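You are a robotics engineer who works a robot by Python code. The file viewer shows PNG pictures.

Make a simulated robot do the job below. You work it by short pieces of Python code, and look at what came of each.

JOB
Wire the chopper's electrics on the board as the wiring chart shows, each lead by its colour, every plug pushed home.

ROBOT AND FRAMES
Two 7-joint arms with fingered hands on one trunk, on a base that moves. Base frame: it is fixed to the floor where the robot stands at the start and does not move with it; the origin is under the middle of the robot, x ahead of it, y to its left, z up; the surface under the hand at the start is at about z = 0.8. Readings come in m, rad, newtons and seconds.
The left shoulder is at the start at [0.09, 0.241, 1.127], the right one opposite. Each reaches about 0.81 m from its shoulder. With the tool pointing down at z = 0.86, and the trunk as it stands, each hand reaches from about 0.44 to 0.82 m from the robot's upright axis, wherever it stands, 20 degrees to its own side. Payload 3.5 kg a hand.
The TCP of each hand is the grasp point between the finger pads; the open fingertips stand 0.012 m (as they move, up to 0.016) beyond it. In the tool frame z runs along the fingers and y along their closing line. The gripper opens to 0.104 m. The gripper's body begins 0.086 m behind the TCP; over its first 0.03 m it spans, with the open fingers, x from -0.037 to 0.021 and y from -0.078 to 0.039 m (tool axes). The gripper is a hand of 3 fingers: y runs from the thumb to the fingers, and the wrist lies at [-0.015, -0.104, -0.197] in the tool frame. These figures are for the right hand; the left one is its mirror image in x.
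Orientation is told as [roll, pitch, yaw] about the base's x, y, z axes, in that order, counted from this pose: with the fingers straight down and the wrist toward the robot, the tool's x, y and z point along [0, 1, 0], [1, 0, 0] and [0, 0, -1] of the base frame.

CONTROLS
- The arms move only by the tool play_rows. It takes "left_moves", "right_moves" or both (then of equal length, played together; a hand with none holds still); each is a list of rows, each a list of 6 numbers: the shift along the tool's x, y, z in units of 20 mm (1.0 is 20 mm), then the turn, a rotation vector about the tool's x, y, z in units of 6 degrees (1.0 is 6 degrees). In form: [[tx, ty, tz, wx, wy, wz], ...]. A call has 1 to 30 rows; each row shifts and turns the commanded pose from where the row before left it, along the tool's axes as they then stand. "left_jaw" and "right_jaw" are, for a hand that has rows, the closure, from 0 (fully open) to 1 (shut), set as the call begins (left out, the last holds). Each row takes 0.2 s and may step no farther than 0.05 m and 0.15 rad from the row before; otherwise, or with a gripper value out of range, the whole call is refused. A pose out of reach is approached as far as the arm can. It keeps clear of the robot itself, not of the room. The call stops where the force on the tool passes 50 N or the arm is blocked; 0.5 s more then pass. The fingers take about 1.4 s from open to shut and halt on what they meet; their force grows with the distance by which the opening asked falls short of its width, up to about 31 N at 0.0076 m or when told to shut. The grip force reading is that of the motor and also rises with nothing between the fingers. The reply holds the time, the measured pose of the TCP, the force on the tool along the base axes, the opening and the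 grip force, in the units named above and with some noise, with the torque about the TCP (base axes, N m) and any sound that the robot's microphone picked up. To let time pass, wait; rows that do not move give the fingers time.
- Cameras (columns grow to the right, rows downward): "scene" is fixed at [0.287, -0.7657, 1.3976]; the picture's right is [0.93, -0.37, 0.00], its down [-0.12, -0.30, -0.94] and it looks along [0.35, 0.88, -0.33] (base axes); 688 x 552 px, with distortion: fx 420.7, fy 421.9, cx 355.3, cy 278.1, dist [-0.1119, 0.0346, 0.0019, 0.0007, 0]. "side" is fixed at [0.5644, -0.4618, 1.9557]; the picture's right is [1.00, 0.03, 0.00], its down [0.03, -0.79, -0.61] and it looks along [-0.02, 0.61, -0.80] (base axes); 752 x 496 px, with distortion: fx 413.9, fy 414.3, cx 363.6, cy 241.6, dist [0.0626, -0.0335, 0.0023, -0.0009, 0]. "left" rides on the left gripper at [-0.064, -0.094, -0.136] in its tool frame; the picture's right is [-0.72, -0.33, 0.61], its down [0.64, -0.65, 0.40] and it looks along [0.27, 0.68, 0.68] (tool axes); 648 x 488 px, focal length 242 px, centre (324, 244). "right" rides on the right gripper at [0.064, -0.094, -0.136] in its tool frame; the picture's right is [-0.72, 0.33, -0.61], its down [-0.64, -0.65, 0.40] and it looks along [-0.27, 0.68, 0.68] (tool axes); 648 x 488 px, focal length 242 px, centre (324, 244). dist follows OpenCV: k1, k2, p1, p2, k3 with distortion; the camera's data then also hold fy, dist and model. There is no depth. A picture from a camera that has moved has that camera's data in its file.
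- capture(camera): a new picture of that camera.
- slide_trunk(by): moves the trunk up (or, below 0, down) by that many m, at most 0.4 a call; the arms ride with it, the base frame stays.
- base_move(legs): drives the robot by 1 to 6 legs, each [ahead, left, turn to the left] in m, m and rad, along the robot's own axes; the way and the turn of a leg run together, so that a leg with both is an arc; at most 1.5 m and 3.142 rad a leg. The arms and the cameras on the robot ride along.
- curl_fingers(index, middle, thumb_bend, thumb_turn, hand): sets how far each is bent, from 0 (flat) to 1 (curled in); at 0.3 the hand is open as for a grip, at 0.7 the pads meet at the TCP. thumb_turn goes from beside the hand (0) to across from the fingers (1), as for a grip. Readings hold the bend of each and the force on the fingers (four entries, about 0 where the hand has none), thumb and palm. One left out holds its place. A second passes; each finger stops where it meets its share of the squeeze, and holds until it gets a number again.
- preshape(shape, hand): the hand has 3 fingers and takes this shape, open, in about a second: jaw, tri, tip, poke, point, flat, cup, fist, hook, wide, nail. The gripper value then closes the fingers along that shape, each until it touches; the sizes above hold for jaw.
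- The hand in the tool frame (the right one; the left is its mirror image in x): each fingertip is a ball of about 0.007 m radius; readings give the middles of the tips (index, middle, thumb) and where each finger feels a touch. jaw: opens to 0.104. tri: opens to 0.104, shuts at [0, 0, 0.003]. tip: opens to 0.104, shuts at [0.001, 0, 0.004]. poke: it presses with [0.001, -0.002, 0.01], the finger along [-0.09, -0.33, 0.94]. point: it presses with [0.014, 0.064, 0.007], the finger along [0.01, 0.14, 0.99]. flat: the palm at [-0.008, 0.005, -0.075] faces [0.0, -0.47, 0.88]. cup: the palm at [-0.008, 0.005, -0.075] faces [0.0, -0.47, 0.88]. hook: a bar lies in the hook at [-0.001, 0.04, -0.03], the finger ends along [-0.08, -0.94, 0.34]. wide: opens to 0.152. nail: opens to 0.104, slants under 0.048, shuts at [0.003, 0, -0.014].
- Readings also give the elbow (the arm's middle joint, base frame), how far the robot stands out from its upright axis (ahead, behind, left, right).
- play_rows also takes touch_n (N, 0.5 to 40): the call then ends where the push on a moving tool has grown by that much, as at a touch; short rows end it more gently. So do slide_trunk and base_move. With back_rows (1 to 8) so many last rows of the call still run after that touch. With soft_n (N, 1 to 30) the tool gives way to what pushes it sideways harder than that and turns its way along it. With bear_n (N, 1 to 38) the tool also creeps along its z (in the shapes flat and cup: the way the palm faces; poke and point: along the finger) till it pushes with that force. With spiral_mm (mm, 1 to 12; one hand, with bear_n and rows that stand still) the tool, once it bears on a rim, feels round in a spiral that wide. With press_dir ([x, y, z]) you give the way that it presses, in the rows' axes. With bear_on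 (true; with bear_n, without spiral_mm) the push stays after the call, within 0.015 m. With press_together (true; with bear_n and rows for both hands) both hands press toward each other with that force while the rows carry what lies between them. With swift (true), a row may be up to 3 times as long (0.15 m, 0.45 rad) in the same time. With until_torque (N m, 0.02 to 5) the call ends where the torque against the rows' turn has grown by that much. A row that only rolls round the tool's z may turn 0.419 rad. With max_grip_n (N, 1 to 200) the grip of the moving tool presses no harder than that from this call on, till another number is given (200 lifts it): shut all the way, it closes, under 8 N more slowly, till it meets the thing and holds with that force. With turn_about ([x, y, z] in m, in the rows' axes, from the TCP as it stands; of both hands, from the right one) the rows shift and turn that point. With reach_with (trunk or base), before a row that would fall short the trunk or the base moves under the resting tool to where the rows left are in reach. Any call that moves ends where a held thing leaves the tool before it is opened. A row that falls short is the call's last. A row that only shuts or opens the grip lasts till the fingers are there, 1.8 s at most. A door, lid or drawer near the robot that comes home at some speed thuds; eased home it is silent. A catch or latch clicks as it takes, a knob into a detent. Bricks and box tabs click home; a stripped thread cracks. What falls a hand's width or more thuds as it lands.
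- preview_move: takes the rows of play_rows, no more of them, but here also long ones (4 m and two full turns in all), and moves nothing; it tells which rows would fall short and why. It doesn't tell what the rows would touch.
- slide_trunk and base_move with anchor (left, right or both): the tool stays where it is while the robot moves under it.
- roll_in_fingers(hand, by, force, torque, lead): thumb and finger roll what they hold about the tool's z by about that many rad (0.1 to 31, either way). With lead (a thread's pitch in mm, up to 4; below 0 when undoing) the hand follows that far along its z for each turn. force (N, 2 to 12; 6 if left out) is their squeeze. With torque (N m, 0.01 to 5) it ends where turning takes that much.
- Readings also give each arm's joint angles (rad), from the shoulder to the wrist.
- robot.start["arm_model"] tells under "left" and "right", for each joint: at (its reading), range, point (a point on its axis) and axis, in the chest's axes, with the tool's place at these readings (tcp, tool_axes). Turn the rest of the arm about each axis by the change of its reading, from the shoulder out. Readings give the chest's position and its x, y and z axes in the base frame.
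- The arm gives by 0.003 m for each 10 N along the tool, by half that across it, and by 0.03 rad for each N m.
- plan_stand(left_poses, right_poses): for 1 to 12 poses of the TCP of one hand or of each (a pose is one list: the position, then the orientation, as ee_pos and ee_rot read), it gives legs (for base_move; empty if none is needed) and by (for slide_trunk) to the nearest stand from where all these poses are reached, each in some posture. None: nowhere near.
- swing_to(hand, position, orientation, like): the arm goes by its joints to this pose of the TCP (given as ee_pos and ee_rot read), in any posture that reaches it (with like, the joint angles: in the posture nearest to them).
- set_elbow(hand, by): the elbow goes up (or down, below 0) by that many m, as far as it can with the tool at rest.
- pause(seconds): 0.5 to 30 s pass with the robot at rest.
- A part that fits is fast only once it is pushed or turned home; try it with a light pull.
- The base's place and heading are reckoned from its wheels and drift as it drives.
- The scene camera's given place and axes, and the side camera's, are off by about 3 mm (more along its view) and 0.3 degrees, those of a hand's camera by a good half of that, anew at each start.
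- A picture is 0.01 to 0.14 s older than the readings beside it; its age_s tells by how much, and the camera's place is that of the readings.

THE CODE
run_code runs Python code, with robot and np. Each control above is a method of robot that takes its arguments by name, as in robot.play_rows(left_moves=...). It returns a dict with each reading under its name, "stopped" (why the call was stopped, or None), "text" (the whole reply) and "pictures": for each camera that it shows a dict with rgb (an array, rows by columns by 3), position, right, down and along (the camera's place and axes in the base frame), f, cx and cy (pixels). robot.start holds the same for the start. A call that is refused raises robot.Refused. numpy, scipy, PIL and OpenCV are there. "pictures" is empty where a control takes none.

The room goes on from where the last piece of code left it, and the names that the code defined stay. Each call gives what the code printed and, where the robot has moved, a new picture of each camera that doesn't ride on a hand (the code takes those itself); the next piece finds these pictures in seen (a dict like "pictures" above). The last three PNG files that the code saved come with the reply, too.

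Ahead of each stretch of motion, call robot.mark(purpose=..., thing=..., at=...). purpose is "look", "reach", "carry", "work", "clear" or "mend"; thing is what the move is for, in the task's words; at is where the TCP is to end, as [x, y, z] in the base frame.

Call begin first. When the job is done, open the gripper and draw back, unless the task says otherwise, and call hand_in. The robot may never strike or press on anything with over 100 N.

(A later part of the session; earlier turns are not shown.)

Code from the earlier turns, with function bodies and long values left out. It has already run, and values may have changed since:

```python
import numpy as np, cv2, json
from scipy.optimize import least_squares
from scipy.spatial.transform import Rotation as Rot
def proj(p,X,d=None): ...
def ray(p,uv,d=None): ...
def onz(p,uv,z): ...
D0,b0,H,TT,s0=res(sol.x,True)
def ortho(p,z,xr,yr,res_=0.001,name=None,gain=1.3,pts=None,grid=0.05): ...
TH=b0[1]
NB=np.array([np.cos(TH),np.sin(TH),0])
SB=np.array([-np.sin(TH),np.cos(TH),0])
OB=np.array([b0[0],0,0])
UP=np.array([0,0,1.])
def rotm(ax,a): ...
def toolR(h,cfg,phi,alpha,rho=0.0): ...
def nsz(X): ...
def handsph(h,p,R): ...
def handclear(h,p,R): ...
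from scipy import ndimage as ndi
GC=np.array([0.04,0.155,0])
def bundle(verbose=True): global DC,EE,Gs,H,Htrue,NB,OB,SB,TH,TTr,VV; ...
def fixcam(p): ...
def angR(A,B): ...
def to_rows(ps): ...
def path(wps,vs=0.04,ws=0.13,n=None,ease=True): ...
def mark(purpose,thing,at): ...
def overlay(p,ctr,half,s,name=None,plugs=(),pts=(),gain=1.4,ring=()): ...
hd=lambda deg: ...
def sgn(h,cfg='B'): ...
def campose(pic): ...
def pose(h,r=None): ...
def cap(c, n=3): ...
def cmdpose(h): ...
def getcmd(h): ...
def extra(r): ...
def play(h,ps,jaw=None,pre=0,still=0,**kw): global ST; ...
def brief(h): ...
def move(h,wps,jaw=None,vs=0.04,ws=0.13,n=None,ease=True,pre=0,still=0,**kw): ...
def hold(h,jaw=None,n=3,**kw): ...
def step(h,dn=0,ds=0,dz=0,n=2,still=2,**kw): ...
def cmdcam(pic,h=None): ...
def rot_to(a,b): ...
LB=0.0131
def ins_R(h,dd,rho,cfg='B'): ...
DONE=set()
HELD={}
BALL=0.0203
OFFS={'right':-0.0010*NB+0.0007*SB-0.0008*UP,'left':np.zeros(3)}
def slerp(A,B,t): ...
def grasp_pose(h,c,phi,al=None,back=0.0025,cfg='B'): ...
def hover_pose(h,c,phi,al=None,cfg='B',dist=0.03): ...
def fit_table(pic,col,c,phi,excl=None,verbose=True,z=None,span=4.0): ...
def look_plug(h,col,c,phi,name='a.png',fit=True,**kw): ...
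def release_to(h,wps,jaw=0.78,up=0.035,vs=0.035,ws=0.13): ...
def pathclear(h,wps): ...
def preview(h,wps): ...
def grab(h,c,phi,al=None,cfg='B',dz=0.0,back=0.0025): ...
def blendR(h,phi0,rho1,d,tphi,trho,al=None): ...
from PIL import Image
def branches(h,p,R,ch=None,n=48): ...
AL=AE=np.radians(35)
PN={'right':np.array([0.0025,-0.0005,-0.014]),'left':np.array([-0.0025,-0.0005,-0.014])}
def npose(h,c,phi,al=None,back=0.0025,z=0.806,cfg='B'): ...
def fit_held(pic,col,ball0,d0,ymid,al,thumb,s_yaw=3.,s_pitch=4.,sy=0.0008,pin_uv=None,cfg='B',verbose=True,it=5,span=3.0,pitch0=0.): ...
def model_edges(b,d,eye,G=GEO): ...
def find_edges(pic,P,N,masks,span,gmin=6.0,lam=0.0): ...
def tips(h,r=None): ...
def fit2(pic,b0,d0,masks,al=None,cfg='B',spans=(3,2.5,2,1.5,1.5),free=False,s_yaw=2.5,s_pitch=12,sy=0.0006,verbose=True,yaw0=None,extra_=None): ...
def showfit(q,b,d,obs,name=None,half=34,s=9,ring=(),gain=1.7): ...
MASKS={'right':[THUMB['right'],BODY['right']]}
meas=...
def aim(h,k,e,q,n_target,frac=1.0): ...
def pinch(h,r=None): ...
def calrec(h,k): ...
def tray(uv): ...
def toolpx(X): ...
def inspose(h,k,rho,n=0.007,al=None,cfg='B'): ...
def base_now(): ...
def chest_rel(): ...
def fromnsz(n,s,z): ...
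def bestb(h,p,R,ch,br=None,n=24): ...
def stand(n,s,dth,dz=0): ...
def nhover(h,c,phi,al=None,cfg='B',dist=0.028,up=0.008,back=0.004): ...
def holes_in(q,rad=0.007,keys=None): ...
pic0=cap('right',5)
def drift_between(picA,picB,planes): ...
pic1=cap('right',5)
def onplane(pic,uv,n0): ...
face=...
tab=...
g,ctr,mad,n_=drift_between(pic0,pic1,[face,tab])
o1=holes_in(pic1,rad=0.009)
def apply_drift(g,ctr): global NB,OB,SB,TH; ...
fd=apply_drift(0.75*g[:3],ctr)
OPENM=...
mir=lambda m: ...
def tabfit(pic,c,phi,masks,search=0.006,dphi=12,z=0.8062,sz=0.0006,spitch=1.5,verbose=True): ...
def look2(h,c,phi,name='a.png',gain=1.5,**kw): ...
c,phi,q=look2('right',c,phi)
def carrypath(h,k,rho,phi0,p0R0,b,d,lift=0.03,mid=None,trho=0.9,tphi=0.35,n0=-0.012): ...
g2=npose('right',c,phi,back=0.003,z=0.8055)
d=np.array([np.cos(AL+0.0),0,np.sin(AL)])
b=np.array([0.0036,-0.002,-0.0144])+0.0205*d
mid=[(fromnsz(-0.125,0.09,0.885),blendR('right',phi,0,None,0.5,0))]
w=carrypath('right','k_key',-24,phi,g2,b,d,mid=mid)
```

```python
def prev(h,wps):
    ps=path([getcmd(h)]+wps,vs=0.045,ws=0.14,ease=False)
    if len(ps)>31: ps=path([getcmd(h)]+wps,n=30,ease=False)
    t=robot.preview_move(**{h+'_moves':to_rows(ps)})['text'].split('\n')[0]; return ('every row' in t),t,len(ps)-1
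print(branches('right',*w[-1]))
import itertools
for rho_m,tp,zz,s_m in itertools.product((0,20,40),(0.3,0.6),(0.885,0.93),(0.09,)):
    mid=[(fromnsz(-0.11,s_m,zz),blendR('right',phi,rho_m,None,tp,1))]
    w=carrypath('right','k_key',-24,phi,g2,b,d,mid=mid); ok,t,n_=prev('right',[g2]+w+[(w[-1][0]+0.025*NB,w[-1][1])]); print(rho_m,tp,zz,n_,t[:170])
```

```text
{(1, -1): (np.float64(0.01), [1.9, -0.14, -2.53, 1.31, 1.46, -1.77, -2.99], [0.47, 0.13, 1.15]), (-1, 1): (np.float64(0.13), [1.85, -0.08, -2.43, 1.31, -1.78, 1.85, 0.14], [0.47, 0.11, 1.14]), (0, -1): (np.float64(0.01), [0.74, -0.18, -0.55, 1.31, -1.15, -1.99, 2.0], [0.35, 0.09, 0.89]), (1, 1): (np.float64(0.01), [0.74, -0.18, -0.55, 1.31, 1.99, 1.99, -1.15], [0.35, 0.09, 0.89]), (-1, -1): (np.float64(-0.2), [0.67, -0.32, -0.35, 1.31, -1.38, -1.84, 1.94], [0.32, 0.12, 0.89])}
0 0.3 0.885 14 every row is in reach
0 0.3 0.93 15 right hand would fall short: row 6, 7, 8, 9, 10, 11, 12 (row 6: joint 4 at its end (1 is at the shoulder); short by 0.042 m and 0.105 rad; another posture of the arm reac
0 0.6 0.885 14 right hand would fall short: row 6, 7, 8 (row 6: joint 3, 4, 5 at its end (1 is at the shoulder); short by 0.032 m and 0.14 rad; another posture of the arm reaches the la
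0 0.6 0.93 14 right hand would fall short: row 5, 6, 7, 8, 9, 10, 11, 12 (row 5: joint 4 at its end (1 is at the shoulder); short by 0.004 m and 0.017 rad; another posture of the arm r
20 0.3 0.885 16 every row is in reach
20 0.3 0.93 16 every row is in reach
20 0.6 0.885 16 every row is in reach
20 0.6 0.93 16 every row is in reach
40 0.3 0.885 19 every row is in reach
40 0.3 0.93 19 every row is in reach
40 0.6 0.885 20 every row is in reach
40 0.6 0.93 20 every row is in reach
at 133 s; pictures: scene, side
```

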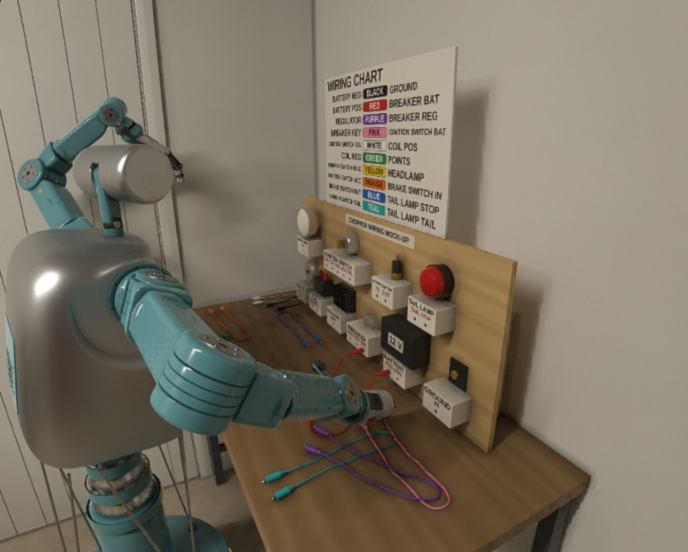

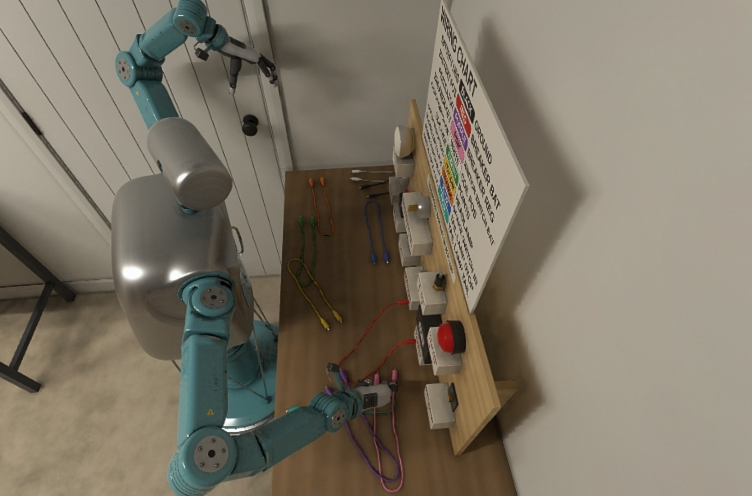

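```python
def plugclear(h,p,R,skip=()):
    X,r=handsph(h,p,R); m=1
    for k in DONE:
        if k in skip: continue
        Y=nsz(X)-nsz(H[k]); t=np.clip(Y[:,0],-0.034,0); m=min(m,(np.linalg.norm(Y-np.c_[t,0*t,0*t],axis=1)-r-0.0066).min())
    return m
def clear2(h,wps,skip=()):
    ps=path([getcmd(h)]+wps); return [(int(handclear(h,p,R)*1e3),int(min(99,plugclear(h,p,R,skip)*1e3))) for p,R in ps]
def ngrab(h,c,phi,thing,back=0.003,al=None,z=0.8055,grip=10,cfg='B'):
    al=AL if al is None else al
    g1=npose(h,c,phi,al,back,z+0.0145,cfg); g2=npose(h,c,phi,al,back,z,cfg); ok,t,_=prev(h,[g1,g2])
    if not ok: print(t); return None
    mark('reach',thing,g2[0]); r=move(h,[g1,g2],vs=0.014); print('   ff',ST[h+'_finger forces'],'pinch z %.4f'%(pose(h)[0]+pose(h)[1]@PN[h])[2])
    if r['stopped']: return None
    r=hold(h,1.0,4,max_grip_n=grip); print('   ff',ST[h+'_finger forces'],'tips',(tips(h)[[0,2]]*1e3).round(1).tolist())
    s=sgn(h,cfg); a=al-np.radians(3); d=np.array([s*np.cos(a),0,np.sin(a)]); HELD[h]=(np.array([s*0.0036,-0.0022,-0.0147])+(BALL+back-0.002)*d,d); return r
def heldfit(h,name='a.png',n=2,gain=1.6,**kw):
    pic=cap(h,n); b,d=HELD[h]; b,d,obs=fit2(pic,b,d,MASKS[h],**kw); HELD[h]=(b,d); showfit(pic,b,d,obs,name,half=40,s=9,gain=gain); return b,d
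r=ngrab('right',c,phi,'pink lead plug')
b,d=heldfit('right')
mid=[(fromnsz(-0.11,0.09,0.888),blendR('right',phi,10,None,0.3,1))]
w=carrypath('right','k_key',-24,phi,getcmd('right'),b,d,mid=mid); print(clear2('right',w+[(w[-1][0]+0.019*NB,w[-1][1])])); print(prev('right',w+[(w[-1][0]+0.025*NB,w[-1][1])]))
```

```text
t 134.6 right pos [0.5845, -0.067, 0.7955] F(n,s,z) [-0.3 -0.7 10.4] w 0.0238 gf 0.1 touch [[-2.9, 22.2, -8.4], [-11.3, -0.9, -25.7], [-2.6, -22.8, -6.9]] []
   ff [0.4, 4.4, 0.0, 0.1, 2.9, 0.0] pinch z 0.8067
t 136.2 right pos [0.5852, -0.0663, 0.7943] F(n,s,z) [-0.2  1.4  5.6] w 0.0081 gf 9.4 touch [[3.0, 5.6, -11.0], [-12.5, 0.1, -26.9], [3.9, -10.3, -14.1]] []
   ff [11.4, 1.6, 0.0, 0.0, 9.9, 0.0] tips [[3.3, 8.0, -14.2], [4.1, -14.4, -14.6]]
ball [20.8 -2.7 -1.5] yaw -0.9 (prior 0.5) pitch 0.4 lever 21.4 u -0.9 dy 0.8 n 45 mad 0.15 
[(0, 99), (15, 96), (42, 89), (63, 68), (72, 53), (73, 52), (74, 59), (76, 68), (78, 75), (81, 65), (77, 55), (69, 46), (60, 37), (52, 29), (46, 21), (42, 14), (22, 4), (7, 4)]
(True, 'every row is in reach', 14)
at 137 s; pictures: scene, side, a.png
```

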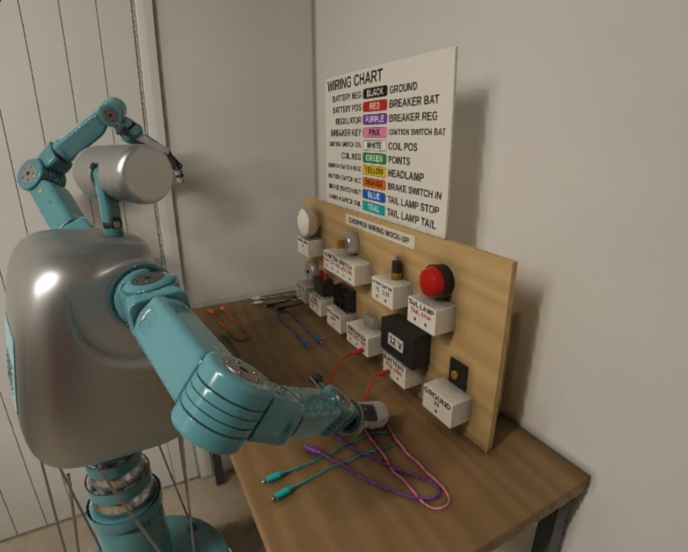

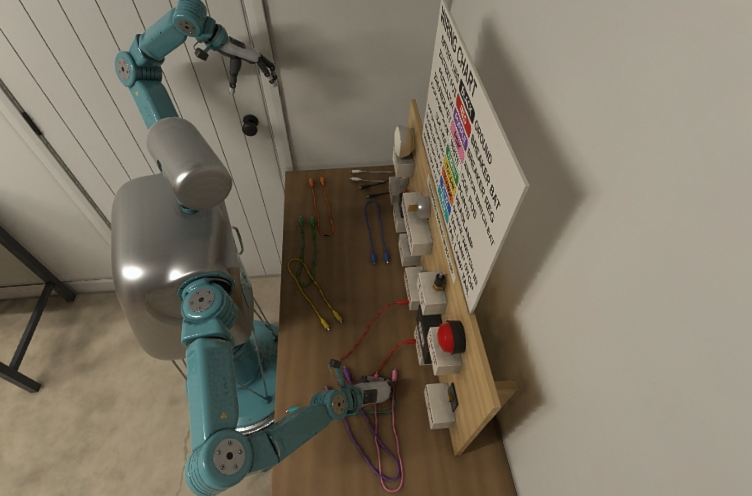

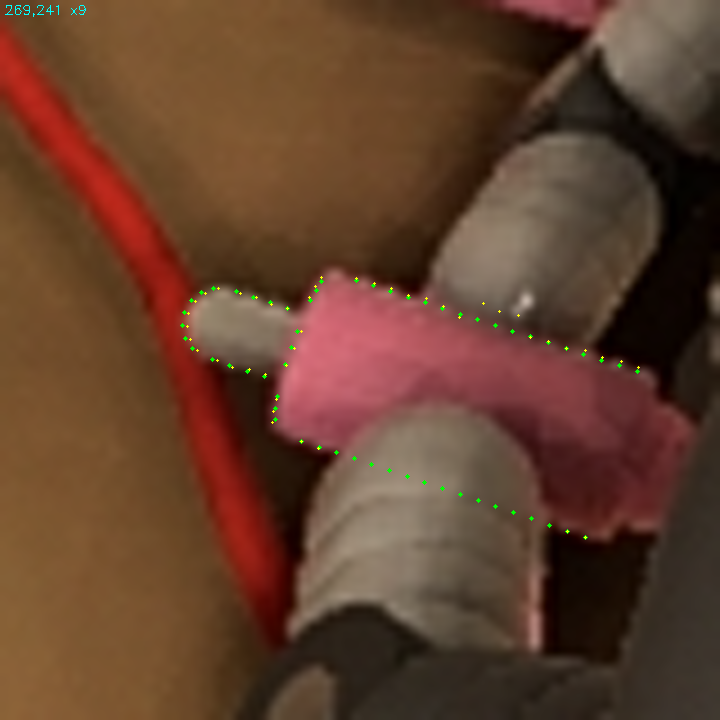

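```python
mark('carry','pink lead plug',w[-1][0])
r=move('right',w,vs=0.04,max_grip_n=10); print(ST['right_finger forces'],ST['right_joint angles'])
e,q,o=meas('right','k_key')
pic=q; Image.fromarray(np.clip(pic['rgb']*1.5,0,255).astype('uint8')).resize((1296,976),Image.LANCZOS).save('b.png')
```

```text
t 140.5 right pos [0.6452, 0.1718, 0.8495] F(n,s,z) [-0.4  0.1 -0.4] w 0.0051 gf 4.1 touch [[1.9, 3.7, -11.6], None, [2.3, -7.9, -12.0]] []
[5.1, 0.0, 0.1, 0.0, 4.8, 0.0] [1.766, -0.002, -2.264, 1.293, -1.937, 1.983, 0.099]
holes {'k_reg': [0.4, -0.4], 'k_key': [-0.1, 0.0]} true-cmd [-1.9  1.2 -2.3]
ball [21.7 -3.6 -1.8] yaw -2.3 (prior -1.8) pitch 10.9 lever 21.5 u -3.7 dy 0.2 n 42 mad 0.16 
ball-hole [-12.3   1.5  -1.2] gap 19.5 axis s,z deg [5.3 8.8]
at 142 s; pictures: scene, side, a.png, b.png
```

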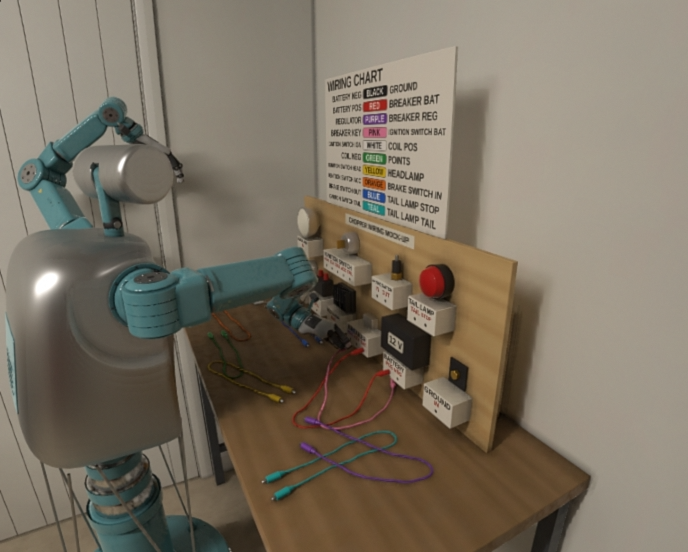

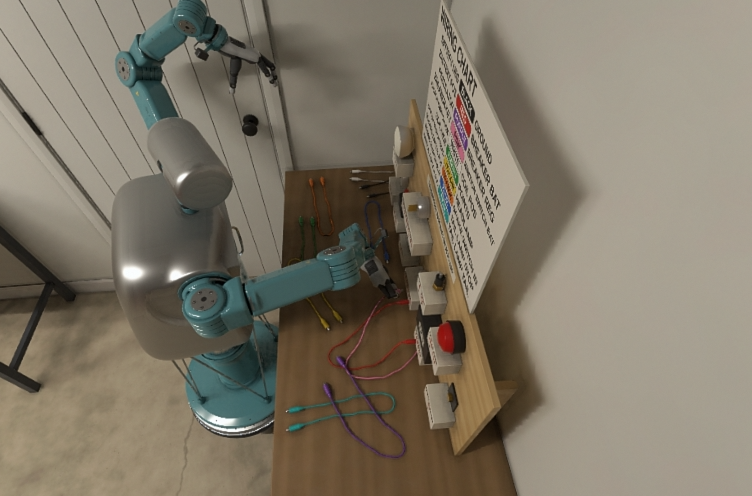

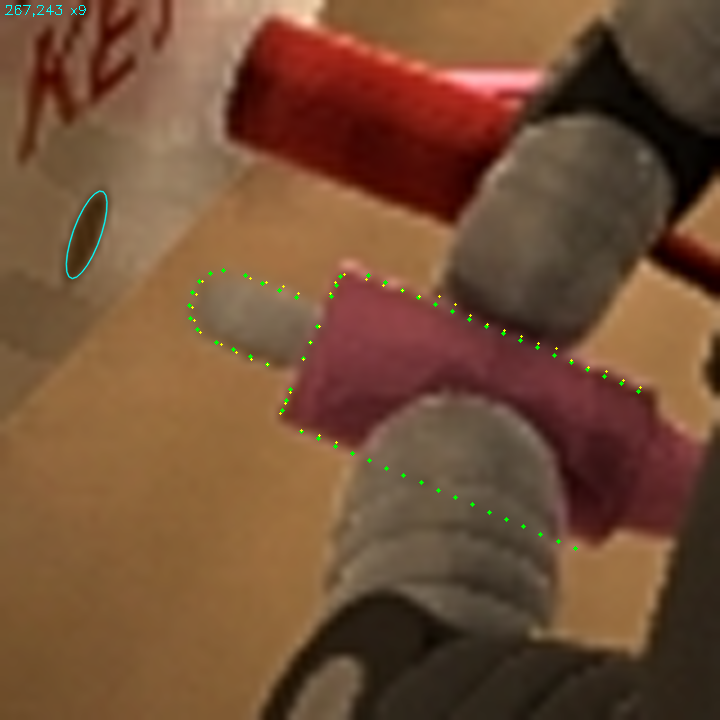

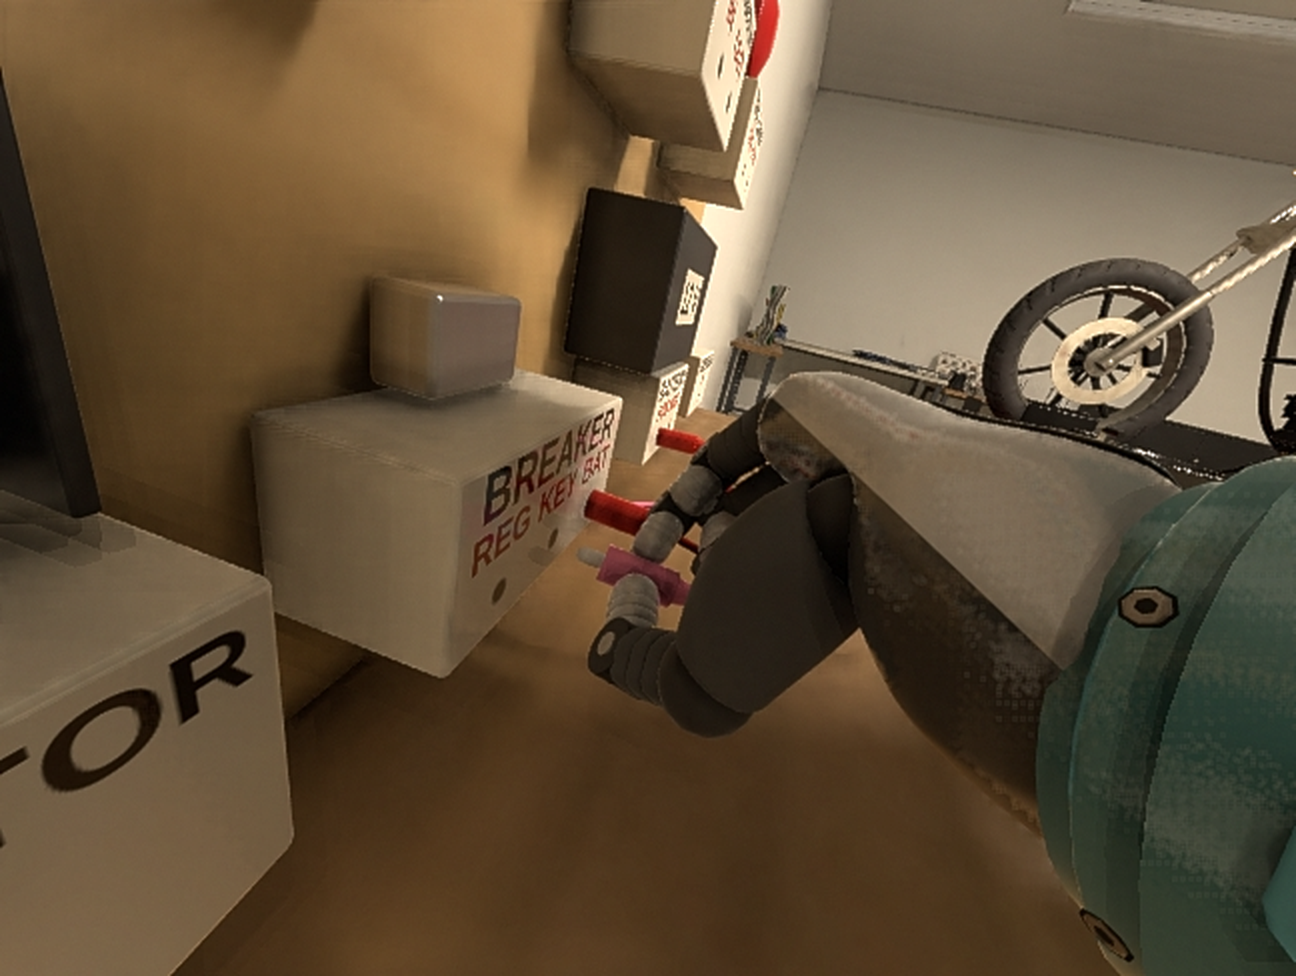

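```python
def reading(h):
    global ST
    r=robot.capture(camera=h)
    if h+'_fingertips' in r: ST={**ST,**{k:v for k,v in r.items() if k!='pictures'}}
    return r
r=reading('right'); brief('right')
pic=r['pictures']['right']; pic=fixcam({**pic,'cam':'right'}) if 'cam' not in pic else pic
b,d=HELD['right']; q2=dict(q); q2['rgb']=pic['rgb'].astype(np.float32); q2.pop('_sm',None)
b,d,obs=fit2(q2,b,d,MASKS['right']); HELD['right']=(b,d); p,R=campose(q2); e=(nsz(p+R@b)-nsz(H['k_key']))[0]; print((e*1e3).round(1),np.degrees((np.array([SB,UP])@R@d)).round(1))
if ST['right_gripper_width']>0.002 and np.abs(e[1:]).max()<0.006:
    t1=aim('right','k_key',e,q2,-0.004,0.55); t2=(t1[0]+0.0075*NB,t1[1]); print(handclear('right',t2[0]+0.007*NB,t2[1]),plugclear('right',*t2))
    mark('work','pink lead plug',t2[0])
    r=play('right',path([getcmd('right'),t1],n=3,ease=False)+[(0.5*(t1[0]+t2[0]),t1[1]),t2]); brief('right'); print(ST['right_finger forces'])
    e,q,o=meas('right','k_key',skip=['k_key'],s_yaw=4)
else: showfit(q2,b,d,obs,'a.png',half=60,s=6)
```

```text
t 140.5 right pos [0.6452, 0.1718, 0.8495] F(n,s,z) [-0.4  0.1 -0.4] w 0.0051 gf 4.1 touch [[1.9, 3.7, -11.6], None, [2.3, -7.9, -12.0]] []
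ball [21.7 -3.5 -1.9] yaw -2.1 (prior -1.8) pitch 12.3 lever 21.4 u -4.1 dy 0.2 n 44 mad 0.14 
[-12.3   1.4  -1.1] [ 5.7 10.1]
0.003275509248148758 0.007376223070181114
t 144.1 right pos [0.6575, 0.1721, 0.8518] F(n,s,z) [-2.8 -0.4 -0.1] w 0.0048 gf 5.9 touch [[2.9, 3.4, -9.3], None, [1.2, -8.5, -10.8]] []
[5.8, 0.1, 0.0, 0.0, 5.2, 0.1]
no holes seen
ball [20.2 -3.2 -1.1] yaw -1.8 (prior -3.3) pitch 10.3 lever 21.0 u -4.6 dy 0.2 n 41 mad 0.29 
ball-hole [ 0.9 -2.4  0.8] gap 6.3 axis s,z deg [1.6 2.8]
at 144 s; pictures: scene, side, a.png
```

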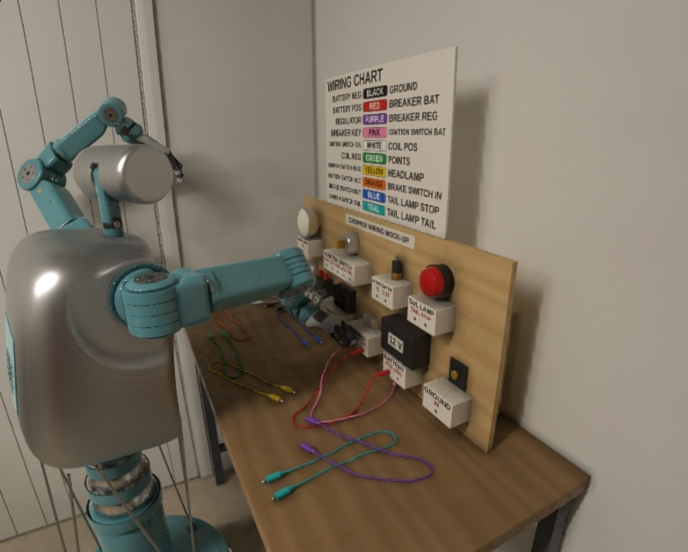

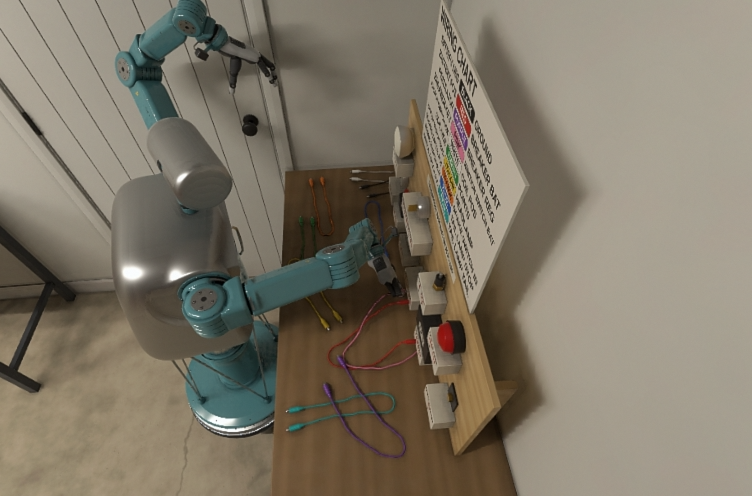

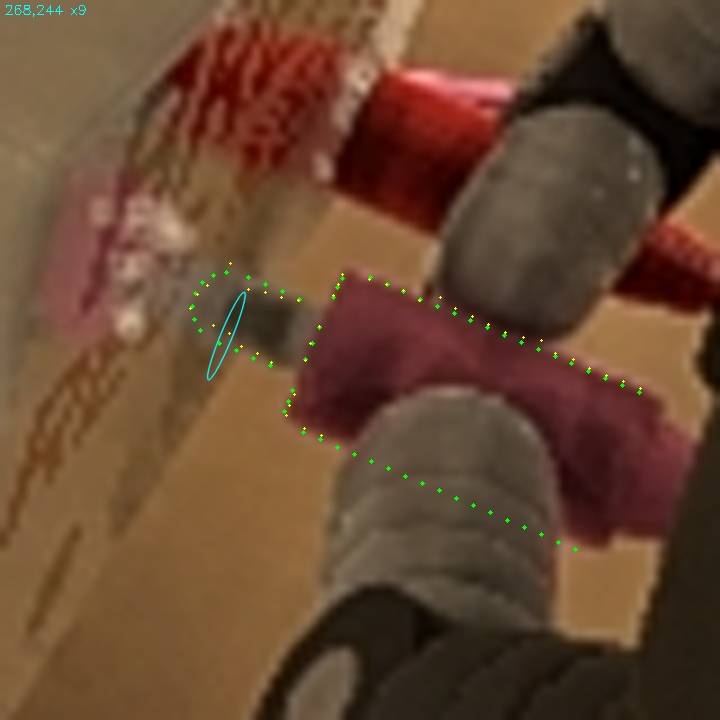

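```python
r=step('right',dn=0.008,ds=0.0006,dz=0.001,n=3,still=0,max_grip_n=18); print(ST['right_finger forces'],(tips('right')[[0,2]]*1e3).round(1).tolist())
e,q,o=meas('right','k_key',skip=['k_key'],s_yaw=4)
```

```text
t 145.1 right pos [0.6628, 0.1748, 0.8523] F(n,s,z) [-11.3  -0.9  -1.3] w 0.0047 gf 17.9 touch [[1.4, 4.5, -9.3], None, [1.7, -7.9, -10.9]] []
[18.1, 0.0, 0.0, 0.0, 16.0, 0.0] [[3.7, 8.8, -13.5], [1.0, -13.1, -15.8]]
no holes seen
ball [18.9 -4.6 -4.1] yaw -9.2 (prior -4.6) pitch 16.9 lever 18.6 u -4.7 dy 0.5 n 43 mad 0.24 
ball-hole [ 4.  -0.5  3.7] gap 3.2 axis s,z deg [10.8  5.6]
at 145 s; pictures: scene, side, a.png
```

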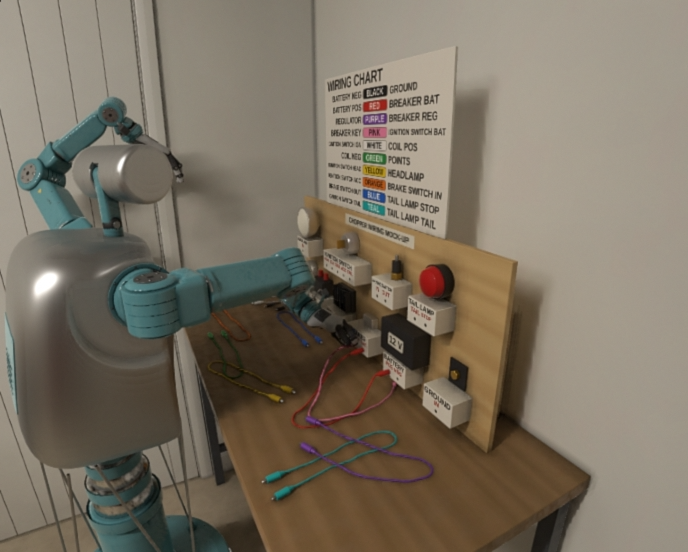

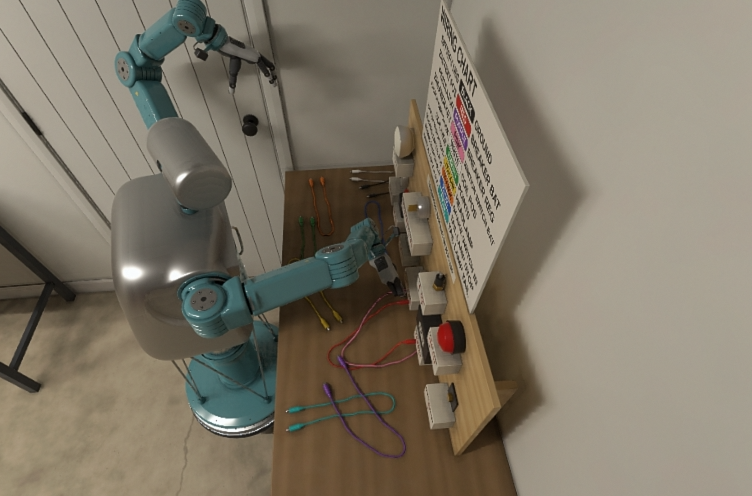

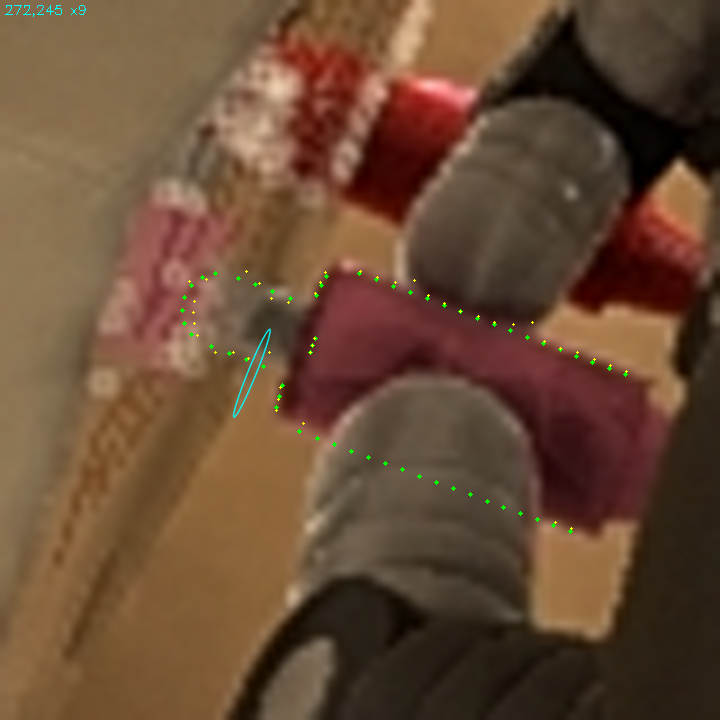

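```python
r=step('right',dn=0.005,ds=0.0007,dz=0.001,n=2,still=0,max_grip_n=24); print(ST['right_finger forces'],(tips('right')[[0,2]]*1e3).round(1).tolist()); calrec('right','k_key')
def gapshot(h,k,name='a.png',half=45,s=8):
    pic=cap(h,2); return overlay(pic,H[k]-0.014*NB,half,s,name,plugs=[(H[k]-LB*NB,NB)],gain=1.7)
gapshot('right','k_key');
```

```text
t 145.8 right pos [0.6677, 0.1753, 0.8524] F(n,s,z) [-14.3  -3.5  -1.8] w 0.0045 gf 24.0 touch [[0.7, 4.1, -7.8], None, [1.2, -8.5, -9.3]] ['heard: snap']
[23.0, 0.0, 0.0, 0.0, 20.4, 0.0] [[3.7, 8.8, -13.5], [1.0, -13.1, -15.8]]
{'h': 'right', 'k': 'k_key', 'cmd': array([-4.8,  0.4,  6.6]), 'meas': array([-11.7,  -0.8,   5.2]), 'F': array([-14.3,  -3.5,  -1.8])}
at 146 s; pictures: scene, side, a.png
```

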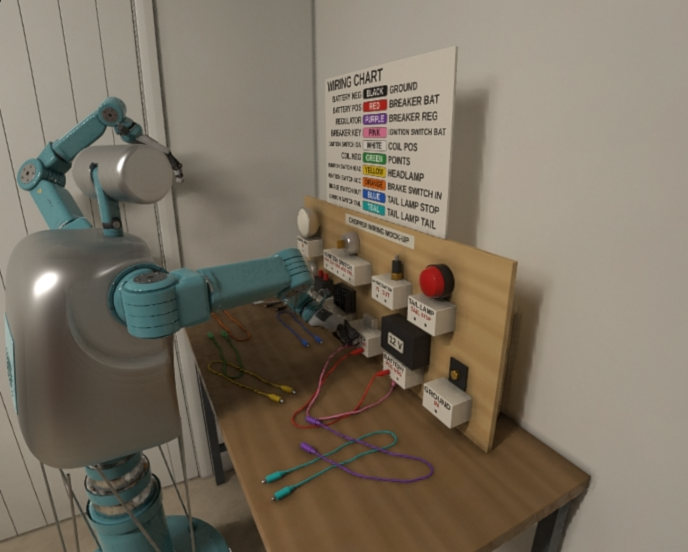

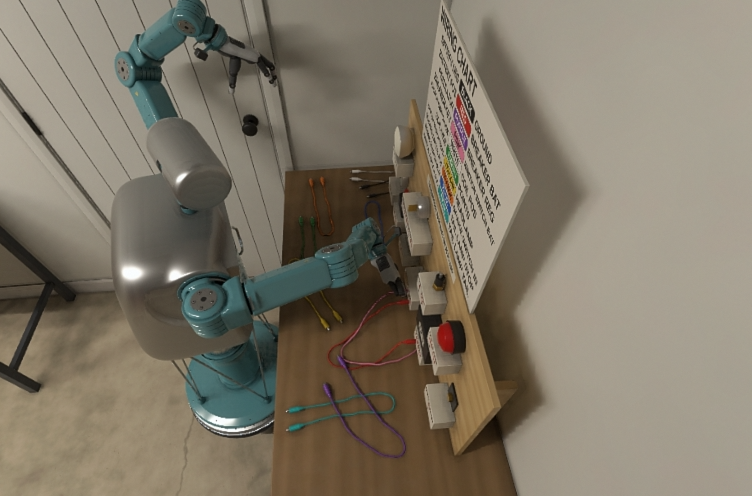

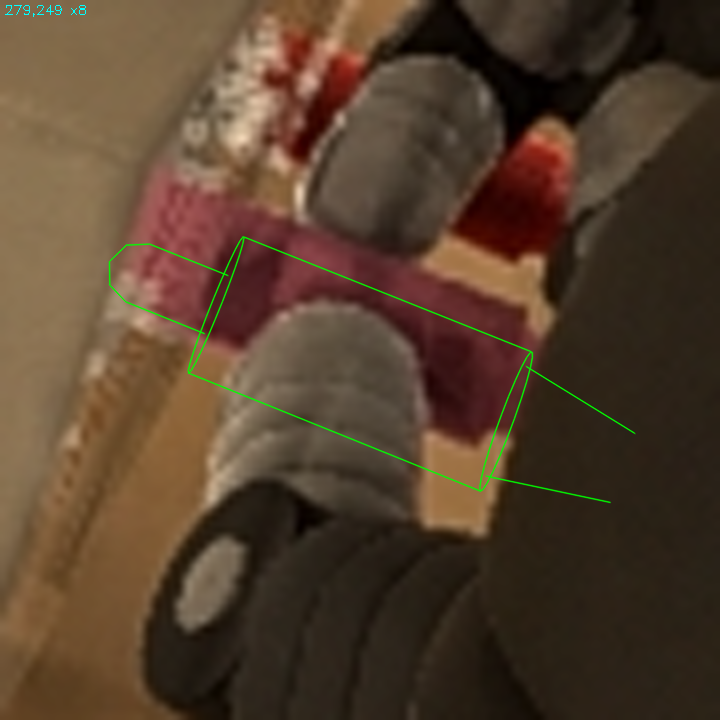

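```python
r=step('right',dn=-0.0095,ds=-0.001,dz=-0.0005,n=2,still=0,max_grip_n=12); calrec('right','k_key'); DONE.add('k_key')
gapshot('right','k_key')
ps=cap('side',5); pc=cap('scene',5)
a2=ortho(ps,0.804,(0.33,0.75),(-0.42,0.25),0.0006,'b.png',gain=1.7); a3=ortho(pc,0.804,(0.33,0.78),(-0.42,0.25),0.0006,'c.png',gain=1.7)
```

```text
t 146.7 right pos [0.6653, 0.1737, 0.8528] F(n,s,z) [ 4.2  0.4 -3. ] w 0.0042 gf 12.8 touch [[3.0, 2.9, -8.5], None, [3.4, -8.3, -10.4]] []
{'h': 'right', 'k': 'k_key', 'cmd': array([-12.5,   0.4,   5.9]), 'meas': array([-12.2,   0.1,   4.5]), 'F': array([ 4.2,  0.4, -3. ])}
at 147 s; pictures: scene, side, a.png, b.png, c.png
```

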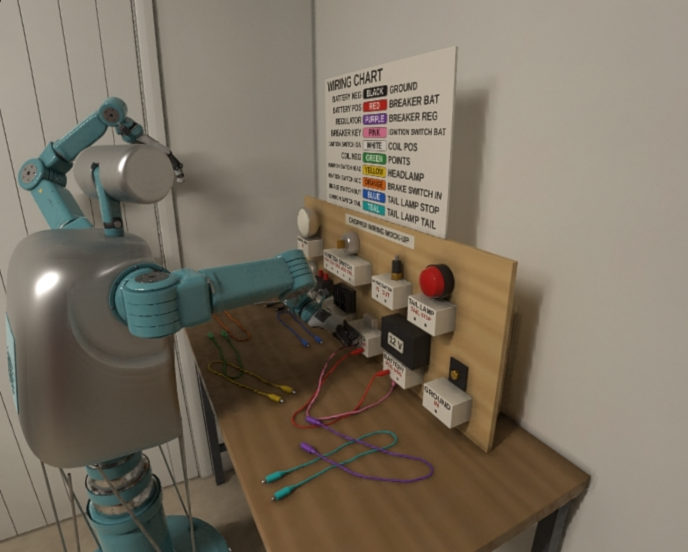

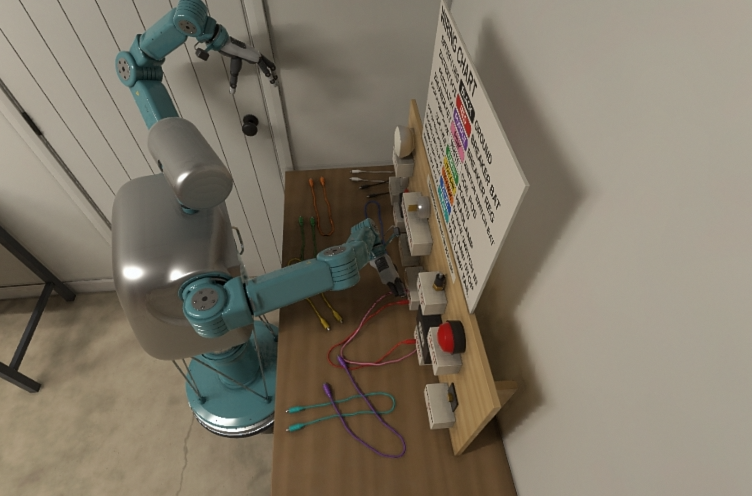

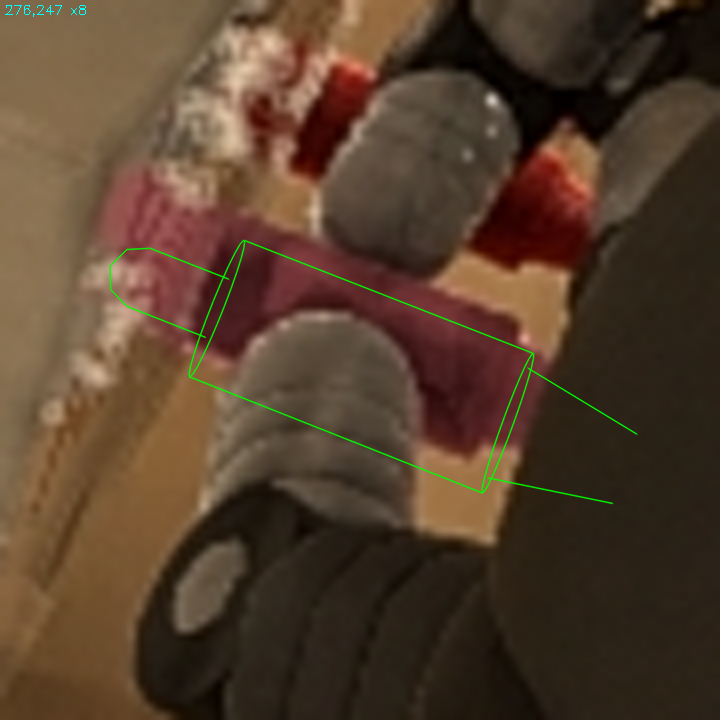

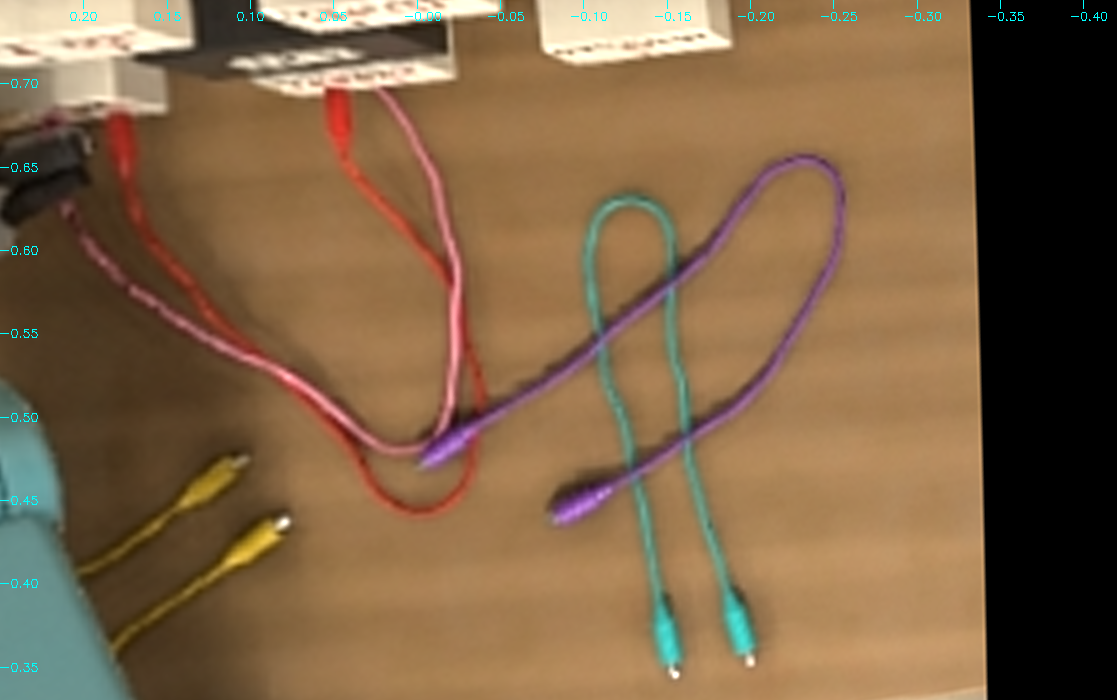

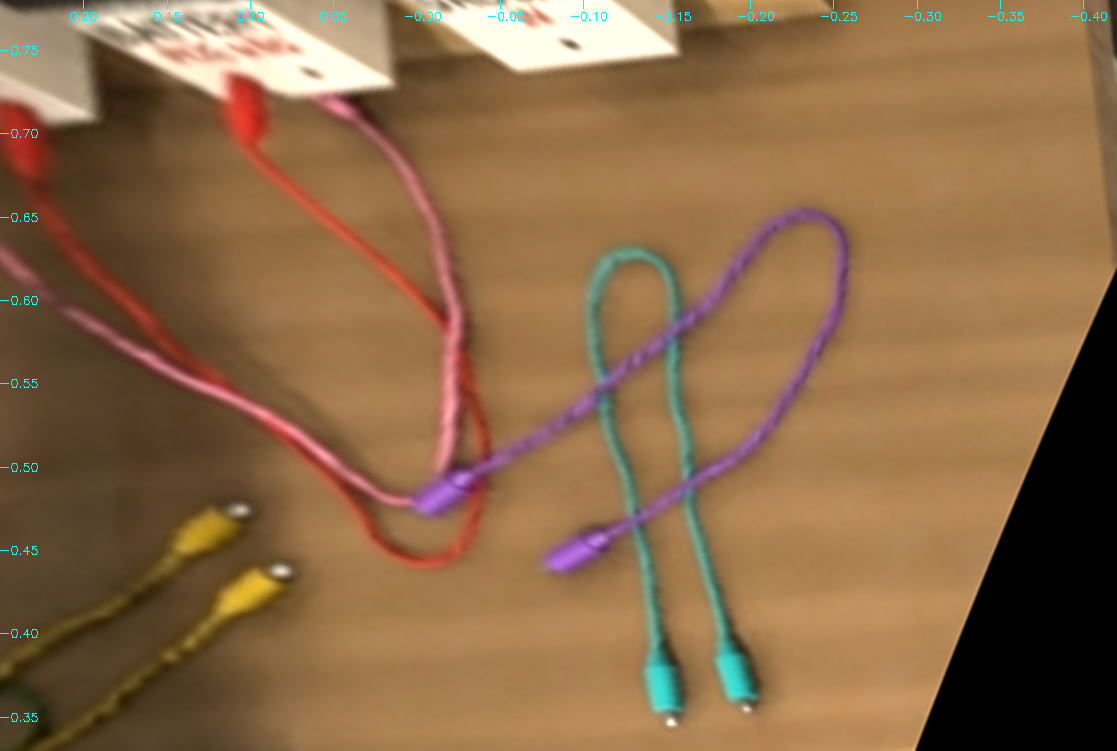

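```python
def decomp(h,R,al=None,cfg='B'):
    al=AL if al is None else al; s=sgn(h,cfg); d=R@np.array([s*np.cos(al),0,np.sin(al)]); ph=np.arctan2(d[1],d[0]); R0=toolR(h,cfg,ph,al)
    Rr=rot_to(d,R0@np.array([s*np.cos(al),0,np.sin(al)]))@R; rv=Rot.from_matrix(Rr@R0.T).as_rotvec(); return np.degrees(ph),np.degrees(rv@hd(np.degrees(ph)))*(1 if h=='right' else -1)
def RR(h,phi,rho=0,al=None,cfg='B'): return toolR(h,cfg,np.radians(phi),AL if al is None else al,np.radians(rho)*(1 if h=='right' else -1))
def plen(h,wps): return len(path([getcmd(h)]+wps,ease=False))
def findpath(h,pre,post,tail=(),zmin=0.885,nmax=-0.10,minclear=0.02,maxtry=40,cfg='B',verbose=True,al=None,fr=(0.5,),dns=(0,0.04,-0.04),dzs=(0,0.04)):
    """one via pose between pre[-1] and post[0]; the shortest that is clear and in reach"""
    A=pre[-1] if pre else getcmd(h); B=post[0]; fa,ra=decomp(h,A[1],al,cfg); fb,rb=decomp(h,B[1],al,cfg)
    if h=='right': fa=(fa+100)%360-100; fb=(fb+100)%360-100
    else: fa=(fa+260)%360-260; fb=(fb+260)%360-260
    C=[]
    for f in fr:
      m=nsz(A[0]*(1-f)+B[0]*f)[0]
      for dn in dns:
        for dz in dzs:
          for tp in(0.5,0.3,0.7):
            for dr in(0,15,30):
                via=(fromnsz(min(m[0]+dn,nmax+max(dn,0)*0.5),m[1],max(m[2],zmin)+dz),RR(h,fa+tp*(fb-fa),ra+(rb-ra)*f+dr,al,cfg)); w=pre+[via]+post
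                ps=path([A,via,B],ease=False); cl=min(min(handclear(h,*x),plugclear(h,*x)) for x in ps[1:-1]) if len(ps)>2 else 1
                c0=min(min(handclear(h,*x),plugclear(h,*x)) for x in(A,B))
                if cl<min(minclear,c0): continue
                L=sum(np.linalg.norm(a[0]-b[0])/0.04+angR(a[1],b[1])/0.13 for a,b in[(A,via),(via,B)]); C.append((L,w,(f,dn,dz,tp,dr)))
    C.sort(key=lambda t:t[0])
    for i,(L,w,par) in enumerate(C[:maxtry]):
        ok,t,n_=prev(h,w+list(tail))
        if ok:
            if verbose: print('path',par,'try',i,'rows',plen(h,w))
            return w
    print('no path',len(C),t if C else ''); return None
def backoff(h,dist=0.03,dn=0.008):
    p0,R0=getcmd(h); return (p0-dist*R0[:,2]-dn*NB,R0)
c=np.array([0.484,-0.018,0.81]); phi=123.
hv=nhover('right',c,phi,up=0.014)
w=findpath('right',[backoff('right')],[hv],tail=[npose('right',c,phi)])
if w:
    print(clear2('right',w,skip=['k_key'])); mark('reach','purple lead plug',hv[0])
    r=move('right',w,jaw=0.78,pre=1,vs=0.04,max_grip_n=10); print(ST['right_joint angles'])
    c,phi,q=look2('right',c,phi,z=0.810,sz=0.006,spitch=15)
    Image.fromarray(np.clip(q['rgb']*1.5,0,255).astype('uint8')).resize((1296,976),Image.LANCZOS).save('b.png')
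```

```text
no path 50 right hand would fall short: row 18, 19 (row 18: joint 3, 7 at its end (1 is at the shoulder); short by 0.018 m and 0.087 rad; another posture of the arm reaches the last pose; with reach_with the robot looks for a place from which the rows are in reach)
at 147 s; pictures: scene, side
```

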